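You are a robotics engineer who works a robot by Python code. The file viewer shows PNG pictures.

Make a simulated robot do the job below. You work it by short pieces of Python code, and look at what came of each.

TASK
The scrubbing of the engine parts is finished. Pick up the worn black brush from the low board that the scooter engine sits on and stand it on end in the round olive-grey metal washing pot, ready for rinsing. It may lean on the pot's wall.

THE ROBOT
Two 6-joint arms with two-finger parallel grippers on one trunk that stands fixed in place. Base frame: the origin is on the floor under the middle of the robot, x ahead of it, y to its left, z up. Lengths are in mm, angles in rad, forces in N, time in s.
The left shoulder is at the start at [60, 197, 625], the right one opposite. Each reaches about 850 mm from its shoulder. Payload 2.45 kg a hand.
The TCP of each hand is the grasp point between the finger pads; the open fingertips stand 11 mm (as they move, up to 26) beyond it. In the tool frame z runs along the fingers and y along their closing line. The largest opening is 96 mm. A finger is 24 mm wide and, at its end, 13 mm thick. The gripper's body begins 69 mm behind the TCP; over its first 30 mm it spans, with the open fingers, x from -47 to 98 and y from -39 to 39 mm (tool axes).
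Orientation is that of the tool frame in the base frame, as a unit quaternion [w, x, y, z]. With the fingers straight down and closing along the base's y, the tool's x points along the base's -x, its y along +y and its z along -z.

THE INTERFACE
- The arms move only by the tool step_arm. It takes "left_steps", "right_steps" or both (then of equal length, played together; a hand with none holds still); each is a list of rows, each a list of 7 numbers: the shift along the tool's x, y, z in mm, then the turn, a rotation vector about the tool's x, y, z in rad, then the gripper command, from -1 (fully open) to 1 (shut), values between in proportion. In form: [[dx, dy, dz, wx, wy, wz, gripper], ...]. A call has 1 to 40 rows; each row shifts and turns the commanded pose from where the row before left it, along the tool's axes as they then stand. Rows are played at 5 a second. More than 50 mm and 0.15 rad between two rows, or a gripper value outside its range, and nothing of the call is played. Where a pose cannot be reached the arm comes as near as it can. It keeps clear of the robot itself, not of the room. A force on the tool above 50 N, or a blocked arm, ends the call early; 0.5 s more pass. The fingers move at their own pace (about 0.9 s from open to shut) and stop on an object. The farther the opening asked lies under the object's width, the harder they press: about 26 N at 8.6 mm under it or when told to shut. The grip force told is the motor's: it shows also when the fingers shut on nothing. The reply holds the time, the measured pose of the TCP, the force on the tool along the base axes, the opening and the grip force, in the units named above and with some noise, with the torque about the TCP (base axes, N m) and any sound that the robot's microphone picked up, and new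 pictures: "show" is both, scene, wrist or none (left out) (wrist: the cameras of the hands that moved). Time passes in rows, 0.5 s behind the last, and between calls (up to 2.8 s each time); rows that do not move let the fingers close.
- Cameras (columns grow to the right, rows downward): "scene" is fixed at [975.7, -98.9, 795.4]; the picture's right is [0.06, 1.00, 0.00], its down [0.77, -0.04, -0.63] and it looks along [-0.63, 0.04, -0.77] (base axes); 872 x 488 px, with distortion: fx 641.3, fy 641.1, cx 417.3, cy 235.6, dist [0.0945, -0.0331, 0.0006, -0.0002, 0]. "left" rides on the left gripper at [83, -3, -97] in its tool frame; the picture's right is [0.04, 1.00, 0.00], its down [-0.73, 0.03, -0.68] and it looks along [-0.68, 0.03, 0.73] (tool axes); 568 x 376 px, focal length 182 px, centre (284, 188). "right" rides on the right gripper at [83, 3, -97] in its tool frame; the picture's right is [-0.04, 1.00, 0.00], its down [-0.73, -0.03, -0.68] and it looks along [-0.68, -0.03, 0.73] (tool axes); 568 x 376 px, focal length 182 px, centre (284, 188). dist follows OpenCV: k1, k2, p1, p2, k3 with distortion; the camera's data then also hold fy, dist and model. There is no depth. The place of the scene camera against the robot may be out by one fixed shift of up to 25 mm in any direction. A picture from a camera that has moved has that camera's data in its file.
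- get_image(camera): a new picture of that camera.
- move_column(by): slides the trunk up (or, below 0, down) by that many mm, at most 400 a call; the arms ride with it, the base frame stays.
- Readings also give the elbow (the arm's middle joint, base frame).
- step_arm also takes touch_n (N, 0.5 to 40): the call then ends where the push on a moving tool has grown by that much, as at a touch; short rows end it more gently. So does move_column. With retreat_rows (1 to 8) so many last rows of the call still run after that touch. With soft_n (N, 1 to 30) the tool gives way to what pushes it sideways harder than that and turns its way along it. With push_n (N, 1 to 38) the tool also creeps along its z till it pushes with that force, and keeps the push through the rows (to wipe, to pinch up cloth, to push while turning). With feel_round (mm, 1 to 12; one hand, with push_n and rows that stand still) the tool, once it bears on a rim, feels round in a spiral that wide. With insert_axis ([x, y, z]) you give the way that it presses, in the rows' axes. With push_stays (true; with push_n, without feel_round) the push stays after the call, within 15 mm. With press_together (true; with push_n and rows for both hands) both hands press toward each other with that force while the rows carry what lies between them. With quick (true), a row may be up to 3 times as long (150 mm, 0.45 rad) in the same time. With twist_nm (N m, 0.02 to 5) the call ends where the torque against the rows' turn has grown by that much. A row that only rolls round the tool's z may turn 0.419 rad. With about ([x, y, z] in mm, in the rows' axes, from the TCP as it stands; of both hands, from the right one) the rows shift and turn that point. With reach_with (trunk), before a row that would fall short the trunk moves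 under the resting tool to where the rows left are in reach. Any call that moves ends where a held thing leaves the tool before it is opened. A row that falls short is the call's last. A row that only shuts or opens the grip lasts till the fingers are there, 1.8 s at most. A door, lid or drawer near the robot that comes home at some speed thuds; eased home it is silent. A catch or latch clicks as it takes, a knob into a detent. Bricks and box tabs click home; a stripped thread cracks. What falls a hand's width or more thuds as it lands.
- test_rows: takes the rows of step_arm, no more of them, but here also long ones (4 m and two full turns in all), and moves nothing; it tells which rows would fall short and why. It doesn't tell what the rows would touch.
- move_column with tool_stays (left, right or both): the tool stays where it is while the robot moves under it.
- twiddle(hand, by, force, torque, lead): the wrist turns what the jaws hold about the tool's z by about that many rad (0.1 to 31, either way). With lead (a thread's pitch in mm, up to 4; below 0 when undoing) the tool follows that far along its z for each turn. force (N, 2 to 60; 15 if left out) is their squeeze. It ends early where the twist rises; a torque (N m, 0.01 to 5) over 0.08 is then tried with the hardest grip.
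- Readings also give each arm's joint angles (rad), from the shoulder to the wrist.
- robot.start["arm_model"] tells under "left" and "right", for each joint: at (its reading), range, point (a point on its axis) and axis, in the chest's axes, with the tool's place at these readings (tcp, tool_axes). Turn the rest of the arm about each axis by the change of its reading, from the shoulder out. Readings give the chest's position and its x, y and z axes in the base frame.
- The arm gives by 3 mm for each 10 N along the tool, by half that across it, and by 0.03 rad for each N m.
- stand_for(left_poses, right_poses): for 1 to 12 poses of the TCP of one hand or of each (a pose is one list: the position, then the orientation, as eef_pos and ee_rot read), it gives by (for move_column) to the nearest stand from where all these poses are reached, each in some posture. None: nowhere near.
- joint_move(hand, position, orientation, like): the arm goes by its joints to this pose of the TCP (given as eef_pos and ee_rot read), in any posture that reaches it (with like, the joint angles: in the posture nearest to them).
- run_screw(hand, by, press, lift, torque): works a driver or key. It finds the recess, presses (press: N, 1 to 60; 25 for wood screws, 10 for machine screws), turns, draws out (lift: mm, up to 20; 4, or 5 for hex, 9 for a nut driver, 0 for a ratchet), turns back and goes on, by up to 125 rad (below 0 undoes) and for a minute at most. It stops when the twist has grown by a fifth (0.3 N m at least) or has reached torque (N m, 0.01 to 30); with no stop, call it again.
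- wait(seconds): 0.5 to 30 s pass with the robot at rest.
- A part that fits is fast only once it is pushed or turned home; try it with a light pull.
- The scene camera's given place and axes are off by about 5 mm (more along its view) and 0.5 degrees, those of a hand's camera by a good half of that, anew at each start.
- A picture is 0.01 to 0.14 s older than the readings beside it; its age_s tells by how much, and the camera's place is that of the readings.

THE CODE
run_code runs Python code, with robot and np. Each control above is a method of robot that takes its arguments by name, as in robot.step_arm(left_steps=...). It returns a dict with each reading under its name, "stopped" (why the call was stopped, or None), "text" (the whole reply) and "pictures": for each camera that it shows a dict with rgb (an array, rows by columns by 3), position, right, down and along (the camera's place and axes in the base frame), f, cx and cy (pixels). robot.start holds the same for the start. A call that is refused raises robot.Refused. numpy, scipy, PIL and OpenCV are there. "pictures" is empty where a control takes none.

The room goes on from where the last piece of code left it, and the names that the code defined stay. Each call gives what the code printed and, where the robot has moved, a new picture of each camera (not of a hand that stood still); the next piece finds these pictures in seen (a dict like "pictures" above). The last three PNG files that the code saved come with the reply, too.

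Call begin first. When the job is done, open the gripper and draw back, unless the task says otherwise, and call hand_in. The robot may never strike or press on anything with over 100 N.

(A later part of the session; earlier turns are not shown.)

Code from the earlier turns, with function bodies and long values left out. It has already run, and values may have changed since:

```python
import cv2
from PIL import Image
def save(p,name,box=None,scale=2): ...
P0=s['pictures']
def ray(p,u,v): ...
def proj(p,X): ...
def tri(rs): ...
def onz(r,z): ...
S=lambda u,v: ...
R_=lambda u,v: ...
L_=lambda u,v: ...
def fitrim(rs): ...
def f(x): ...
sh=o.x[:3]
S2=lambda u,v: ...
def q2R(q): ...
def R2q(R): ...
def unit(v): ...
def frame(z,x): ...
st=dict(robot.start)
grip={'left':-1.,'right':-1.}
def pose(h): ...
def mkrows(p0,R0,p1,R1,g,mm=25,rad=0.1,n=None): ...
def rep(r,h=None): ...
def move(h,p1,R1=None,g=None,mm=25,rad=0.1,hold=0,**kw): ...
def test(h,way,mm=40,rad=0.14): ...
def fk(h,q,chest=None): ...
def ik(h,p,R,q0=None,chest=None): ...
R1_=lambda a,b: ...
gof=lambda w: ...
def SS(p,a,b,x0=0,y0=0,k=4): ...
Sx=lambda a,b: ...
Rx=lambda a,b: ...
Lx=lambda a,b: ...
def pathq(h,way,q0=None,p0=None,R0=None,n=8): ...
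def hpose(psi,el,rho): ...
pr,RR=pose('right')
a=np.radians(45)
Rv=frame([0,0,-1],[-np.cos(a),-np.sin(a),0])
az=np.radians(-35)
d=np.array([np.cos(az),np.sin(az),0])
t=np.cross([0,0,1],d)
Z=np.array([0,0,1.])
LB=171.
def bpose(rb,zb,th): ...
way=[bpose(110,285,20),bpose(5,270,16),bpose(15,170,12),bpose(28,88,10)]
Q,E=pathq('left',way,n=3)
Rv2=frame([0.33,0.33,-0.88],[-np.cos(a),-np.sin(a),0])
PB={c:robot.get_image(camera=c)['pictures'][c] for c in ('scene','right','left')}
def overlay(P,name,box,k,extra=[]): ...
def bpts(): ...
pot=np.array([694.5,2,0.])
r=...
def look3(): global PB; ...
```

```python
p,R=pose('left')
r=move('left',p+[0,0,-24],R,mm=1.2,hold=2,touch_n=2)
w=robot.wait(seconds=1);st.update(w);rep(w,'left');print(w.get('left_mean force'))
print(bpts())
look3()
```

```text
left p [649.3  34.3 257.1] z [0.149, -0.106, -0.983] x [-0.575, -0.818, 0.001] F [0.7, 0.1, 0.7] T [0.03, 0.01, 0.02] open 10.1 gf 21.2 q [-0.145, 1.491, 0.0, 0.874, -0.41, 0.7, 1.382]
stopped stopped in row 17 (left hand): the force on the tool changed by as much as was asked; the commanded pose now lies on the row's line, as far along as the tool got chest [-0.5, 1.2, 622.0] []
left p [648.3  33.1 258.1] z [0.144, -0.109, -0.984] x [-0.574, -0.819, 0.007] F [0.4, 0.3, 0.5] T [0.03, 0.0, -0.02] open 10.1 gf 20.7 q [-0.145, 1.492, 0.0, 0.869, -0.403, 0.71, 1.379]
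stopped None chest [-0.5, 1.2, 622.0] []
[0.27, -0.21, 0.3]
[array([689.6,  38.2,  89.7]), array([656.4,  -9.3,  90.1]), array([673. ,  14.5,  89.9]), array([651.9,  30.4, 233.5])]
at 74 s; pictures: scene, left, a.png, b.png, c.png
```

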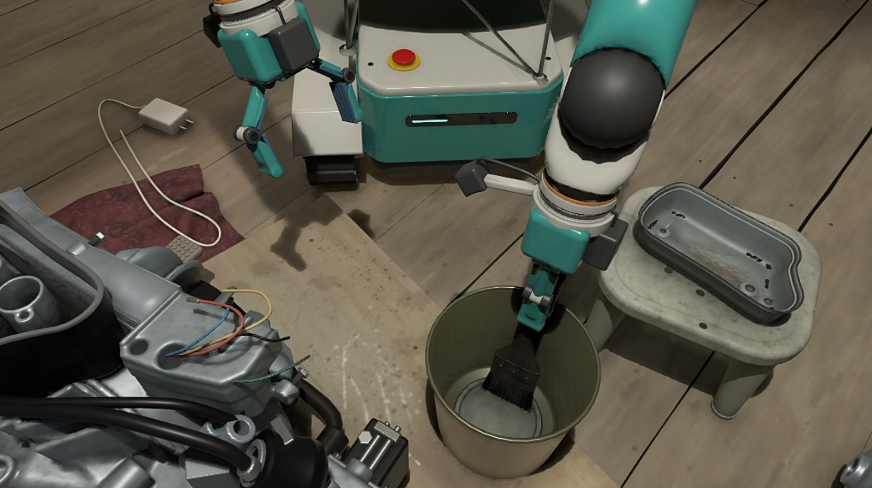

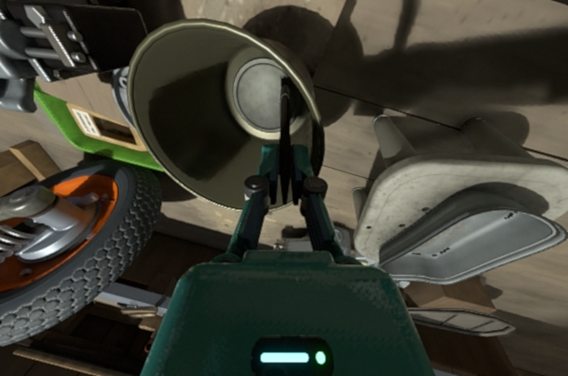

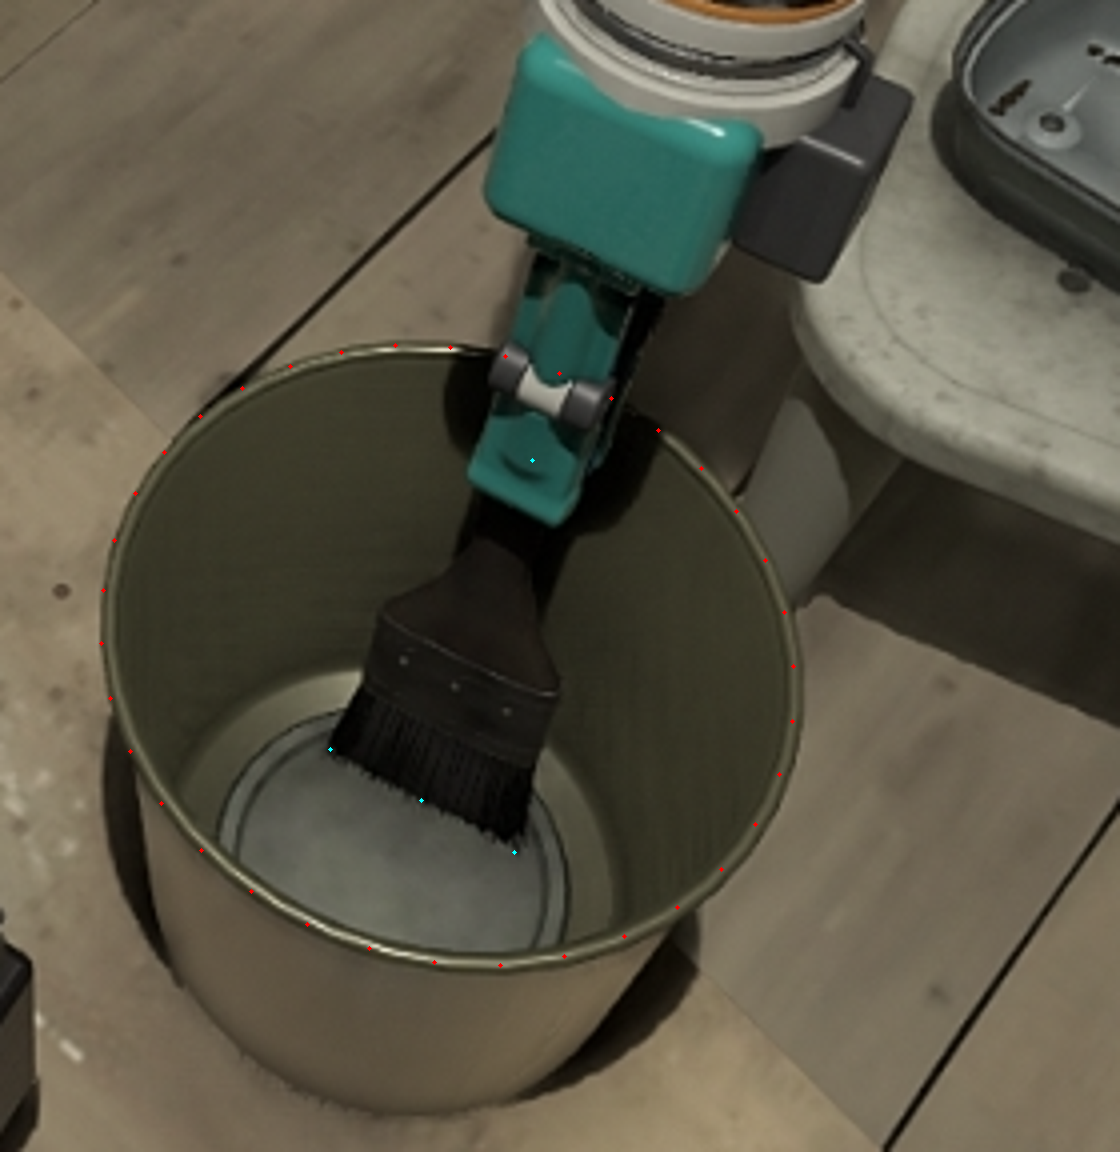

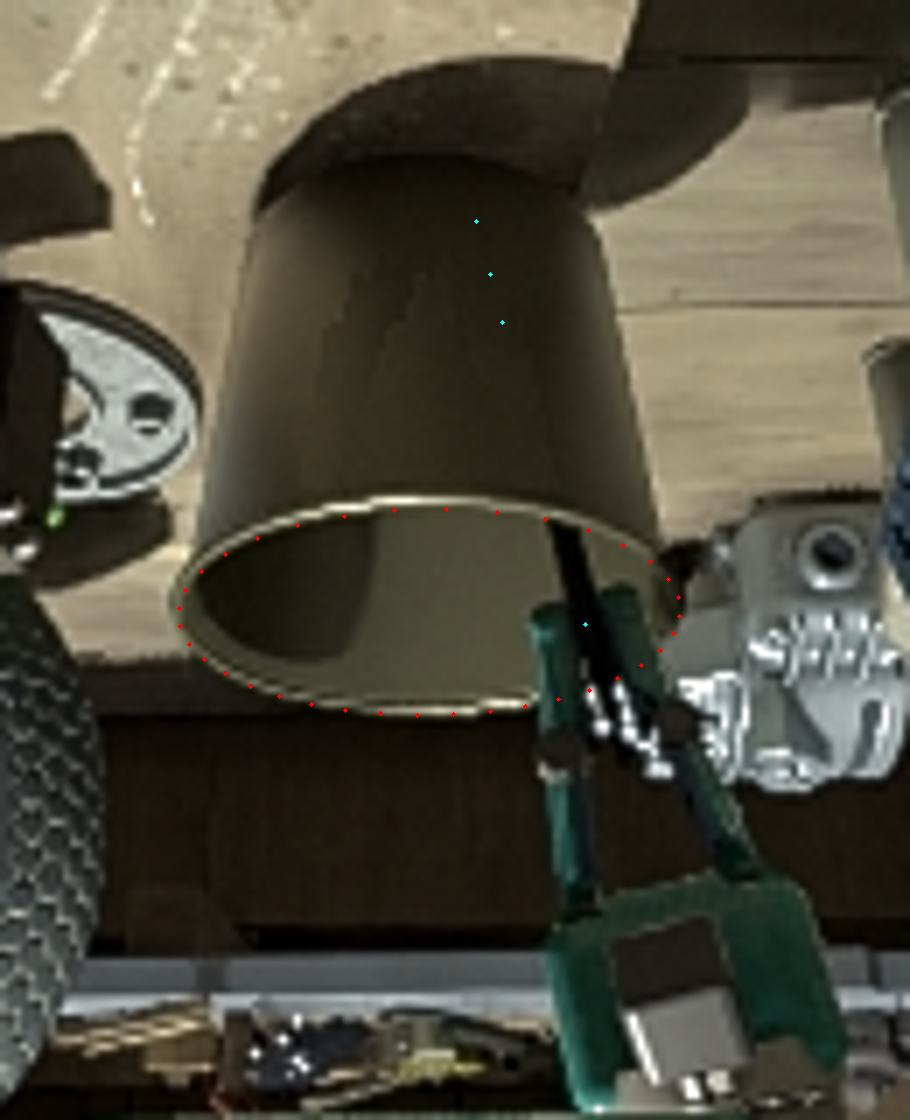

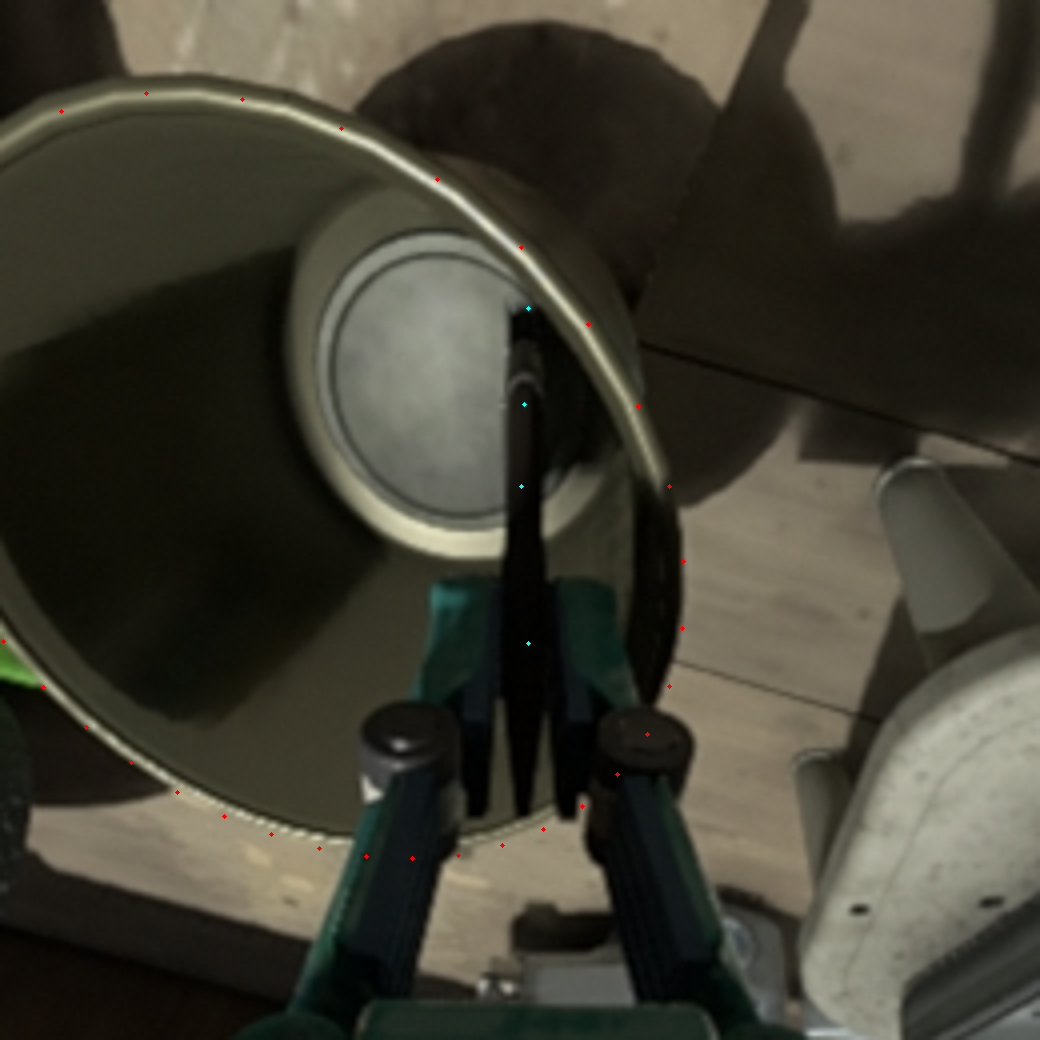

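```python
rows=[[0,0,0,0,0,0,gof(w)] for w in (5,9,13,17,17,17)]+[[0,0,-3,0,0,0,gof(17)]]*5+[[0,0,0,0,0,0,gof(17)]]*2
r=robot.step_arm(left_steps=rows,show='scene');st.update(r);rep(r,'left')
save(r['pictures']['scene'],'d.png',(400,200,680,488),3)
rows=[[0,0,0,0,0,0,gof(w)] for w in range(21,78,4)]+[[0,0,0,0,0,0,gof(77)]]*3
r=robot.step_arm(left_steps=rows);st.update(r);grip['left']=gof(77);rep(r,'left');print(r['left_mean force'])
look3()
```

```text
left p [647.5  34.3 271.5] z [0.15, -0.106, -0.983] x [-0.575, -0.818, 0.001] F [0.1, -0.1, 0.7] T [-0.02, 0.01, -0.04] open 16.3 gf 0.0 q [-0.152, 1.442, 0.0, 0.934, -0.414, 0.693, 1.396]
stopped None chest [-0.5, 1.2, 622.0] []
left p [648.   33.9 271.2] z [0.144, -0.105, -0.984] x [-0.575, -0.818, 0.003] F [0.4, 0.4, -0.5] T [0.01, 0.01, -0.02] open 77.3 gf 0.1 q [-0.152, 1.45, 0.0, 0.915, -0.407, 0.709, 1.388]
stopped None chest [-0.5, 1.2, 622.0] []
[0.08, -0.04, -0.19]
at 81 s; pictures: scene, left, a.png, b.png, c.png
```

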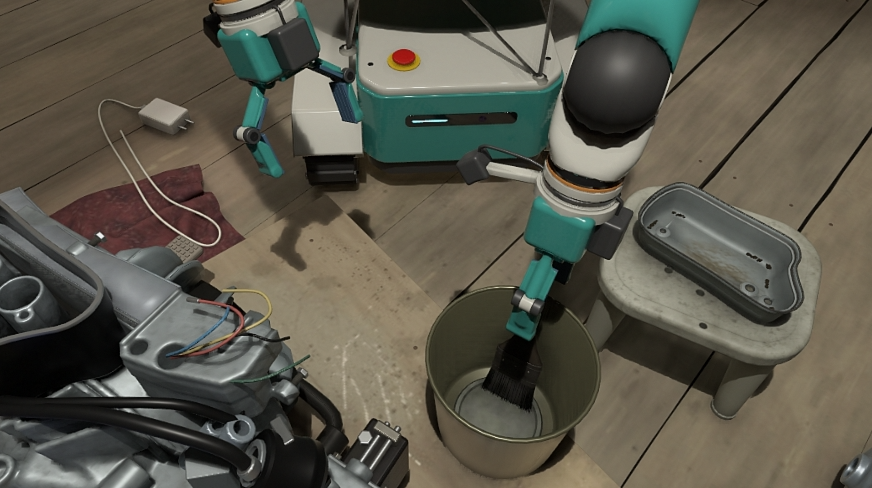

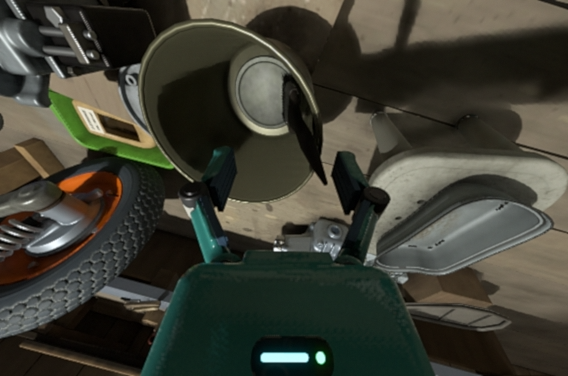

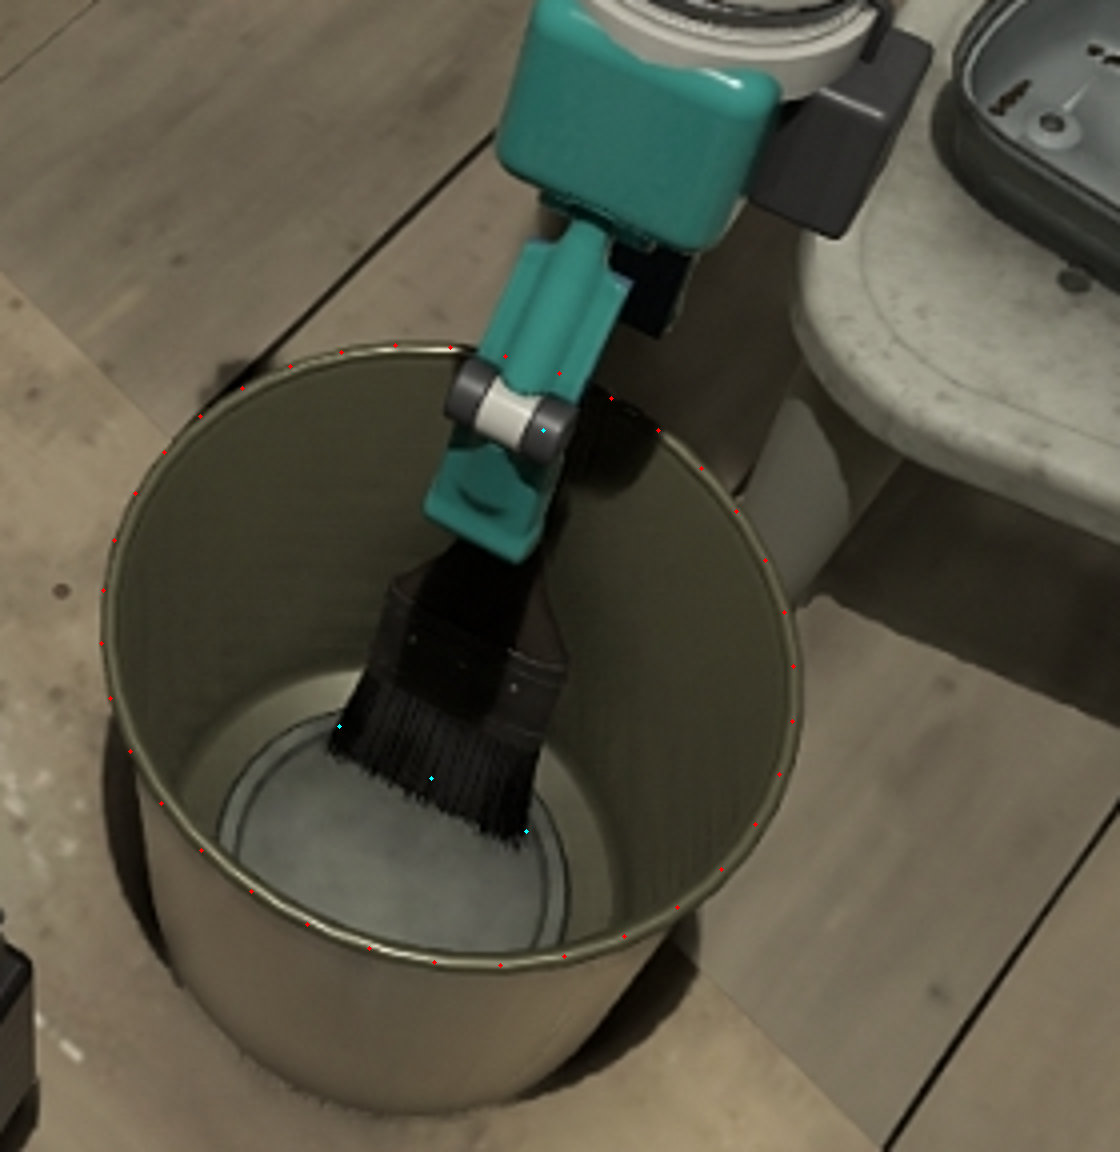

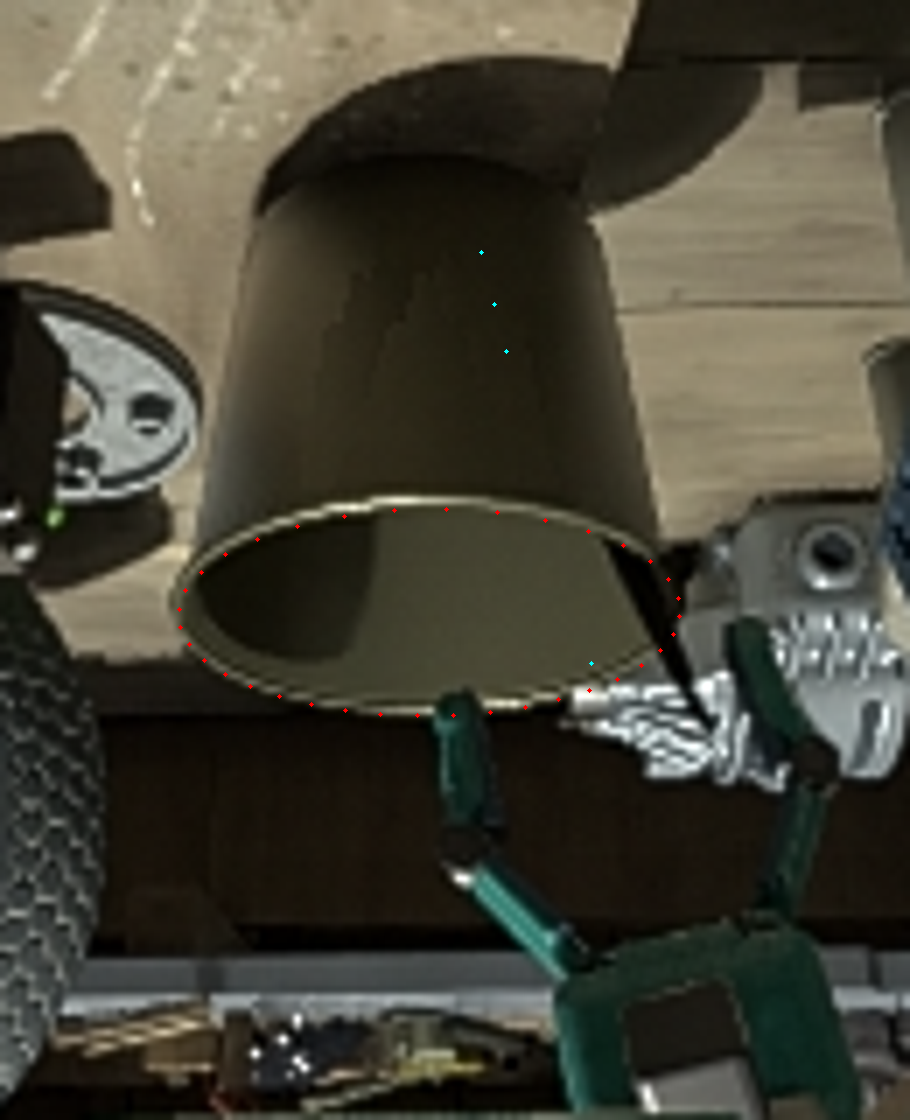

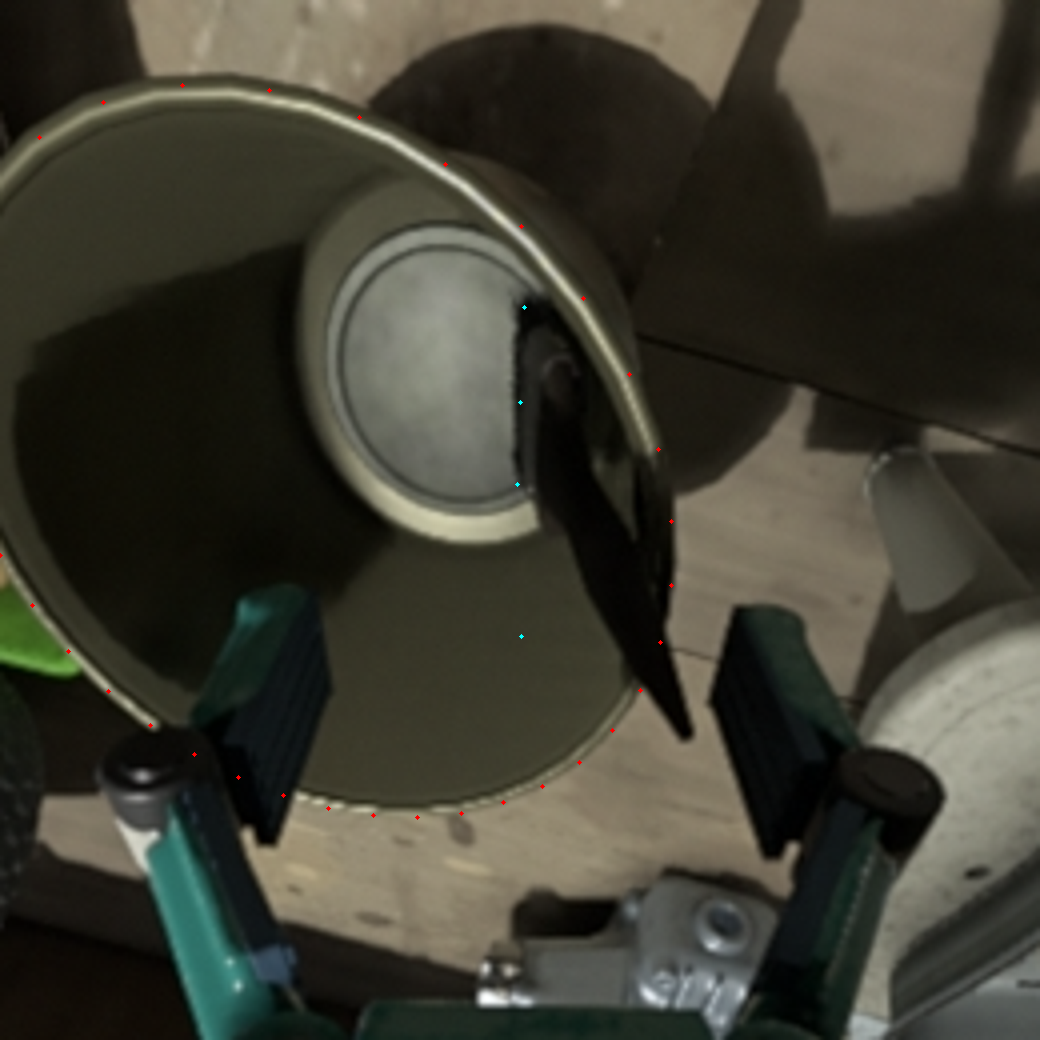

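```python
p,R=pose('left')
r=move('left',p-R[:,2]*70-d*6,R,g=-1,mm=7,hold=2)
r=move('left',[540,130,390],R,mm=15,hold=2)
A=robot.get_image(camera='scene')['pictures']['scene']
w=robot.wait(seconds=8);st.update(w);print([l for l in w['text'].split('\n') if 'sound' in l.lower()])
PC={c:robot.get_image(camera=c)['pictures'][c] for c in ('scene','right','left')}
print('change',np.abs(A['rgb'].astype(float)-PC['scene']['rgb'])[250:420,470:580].mean())
save(PC['scene'],'a.png',(400,200,680,488),4)
save(PC['right'],'b.png',(224,100,354,260),7)
Image.fromarray(np.abs(P0['scene']['rgb'].astype(int)-PC['scene']['rgb']).clip(0,85).astype(np.uint8)*3).save('c.png')
```

```text
left p [631.2  43.7 341.7] z [0.142, -0.106, -0.984] x [-0.576, -0.818, 0.004] F [-0.4, 0.4, -0.4] T [-0.01, 0.0, 0.0] open 96.1 gf 0.0 q [-0.183, 1.227, 0.0, 1.159, -0.417, 0.7, 1.431]
stopped None chest [-0.5, 1.2, 622.0] []
left p [542.3 131.9 390.8] z [0.144, -0.105, -0.984] x [-0.575, -0.818, 0.003] F [-0.3, -0.1, 0.0] T [0.0, 0.0, 0.0] open 96.1 gf 0.1 q [-0.077, 0.84, 0.0, 1.759, -0.569, 0.478, 1.511]
stopped None chest [-0.5, 1.2, 622.0] []
[]
change 0.8152406417112299
at 94 s; pictures: scene, left, a.png, b.png, c.png
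```

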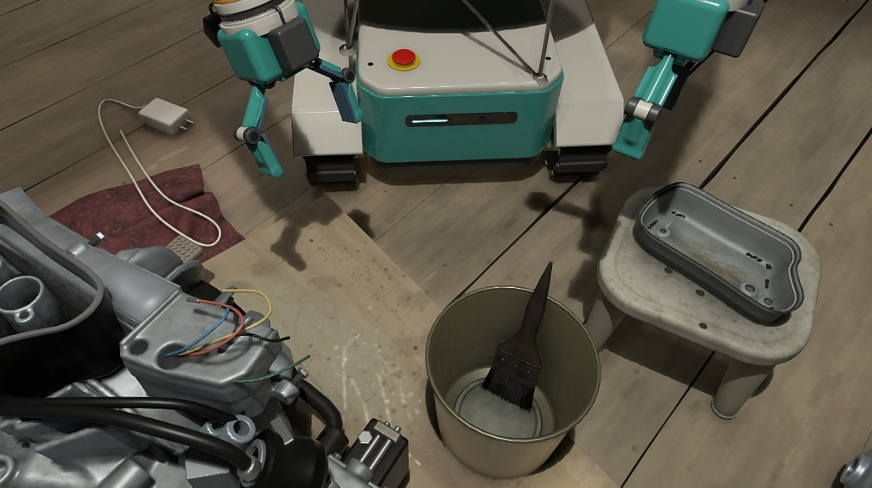

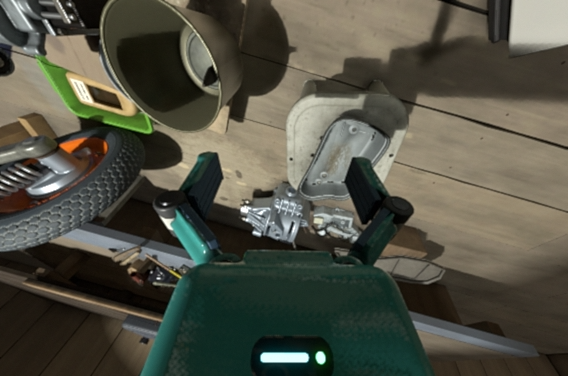

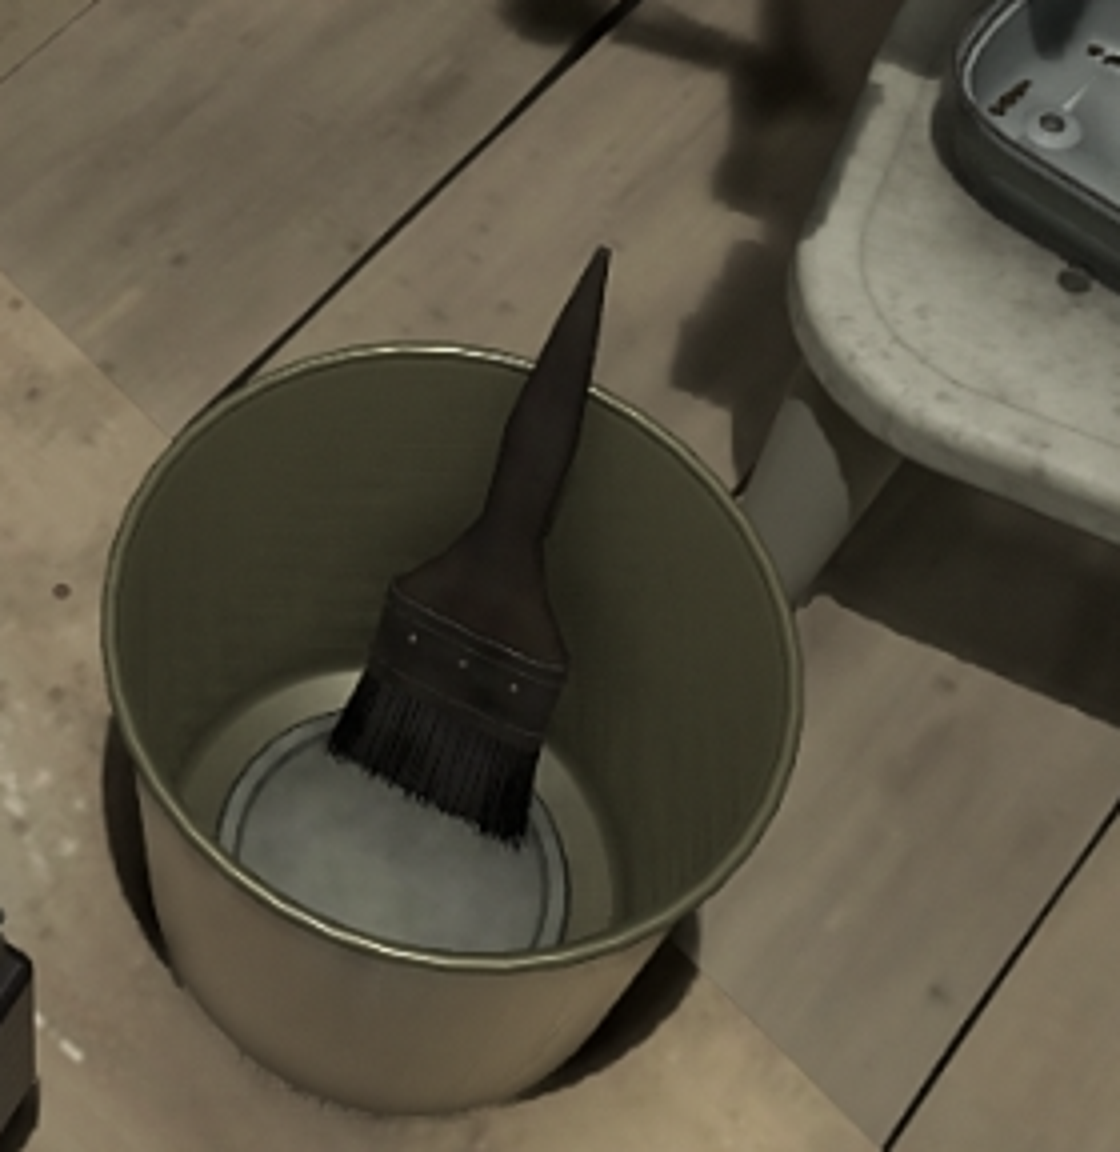

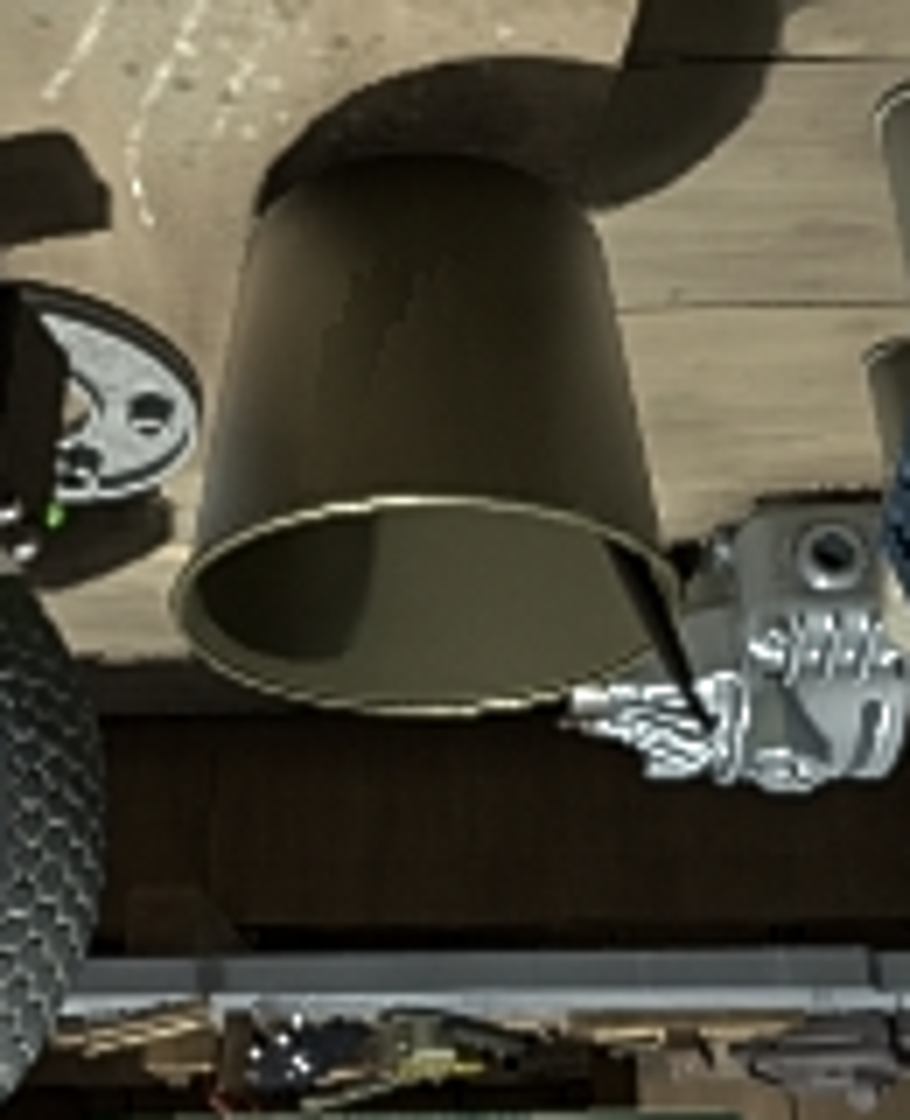

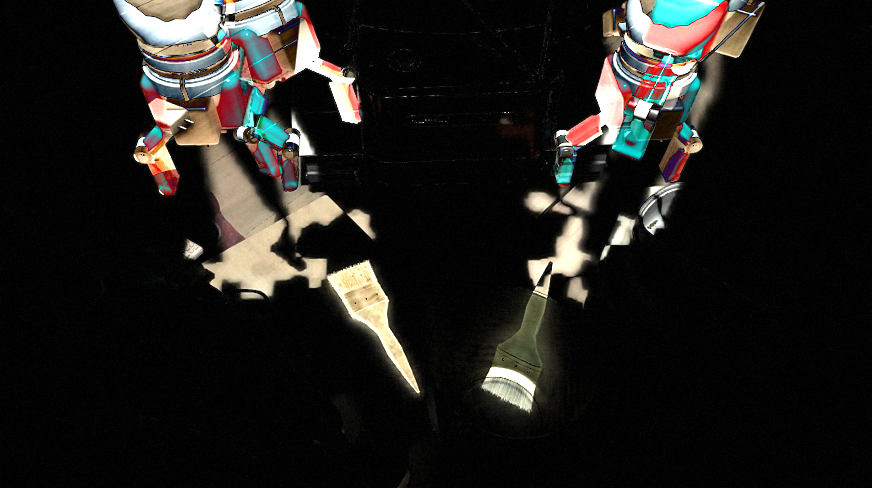

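Request:
hand_in()

```text
Handed in.
```

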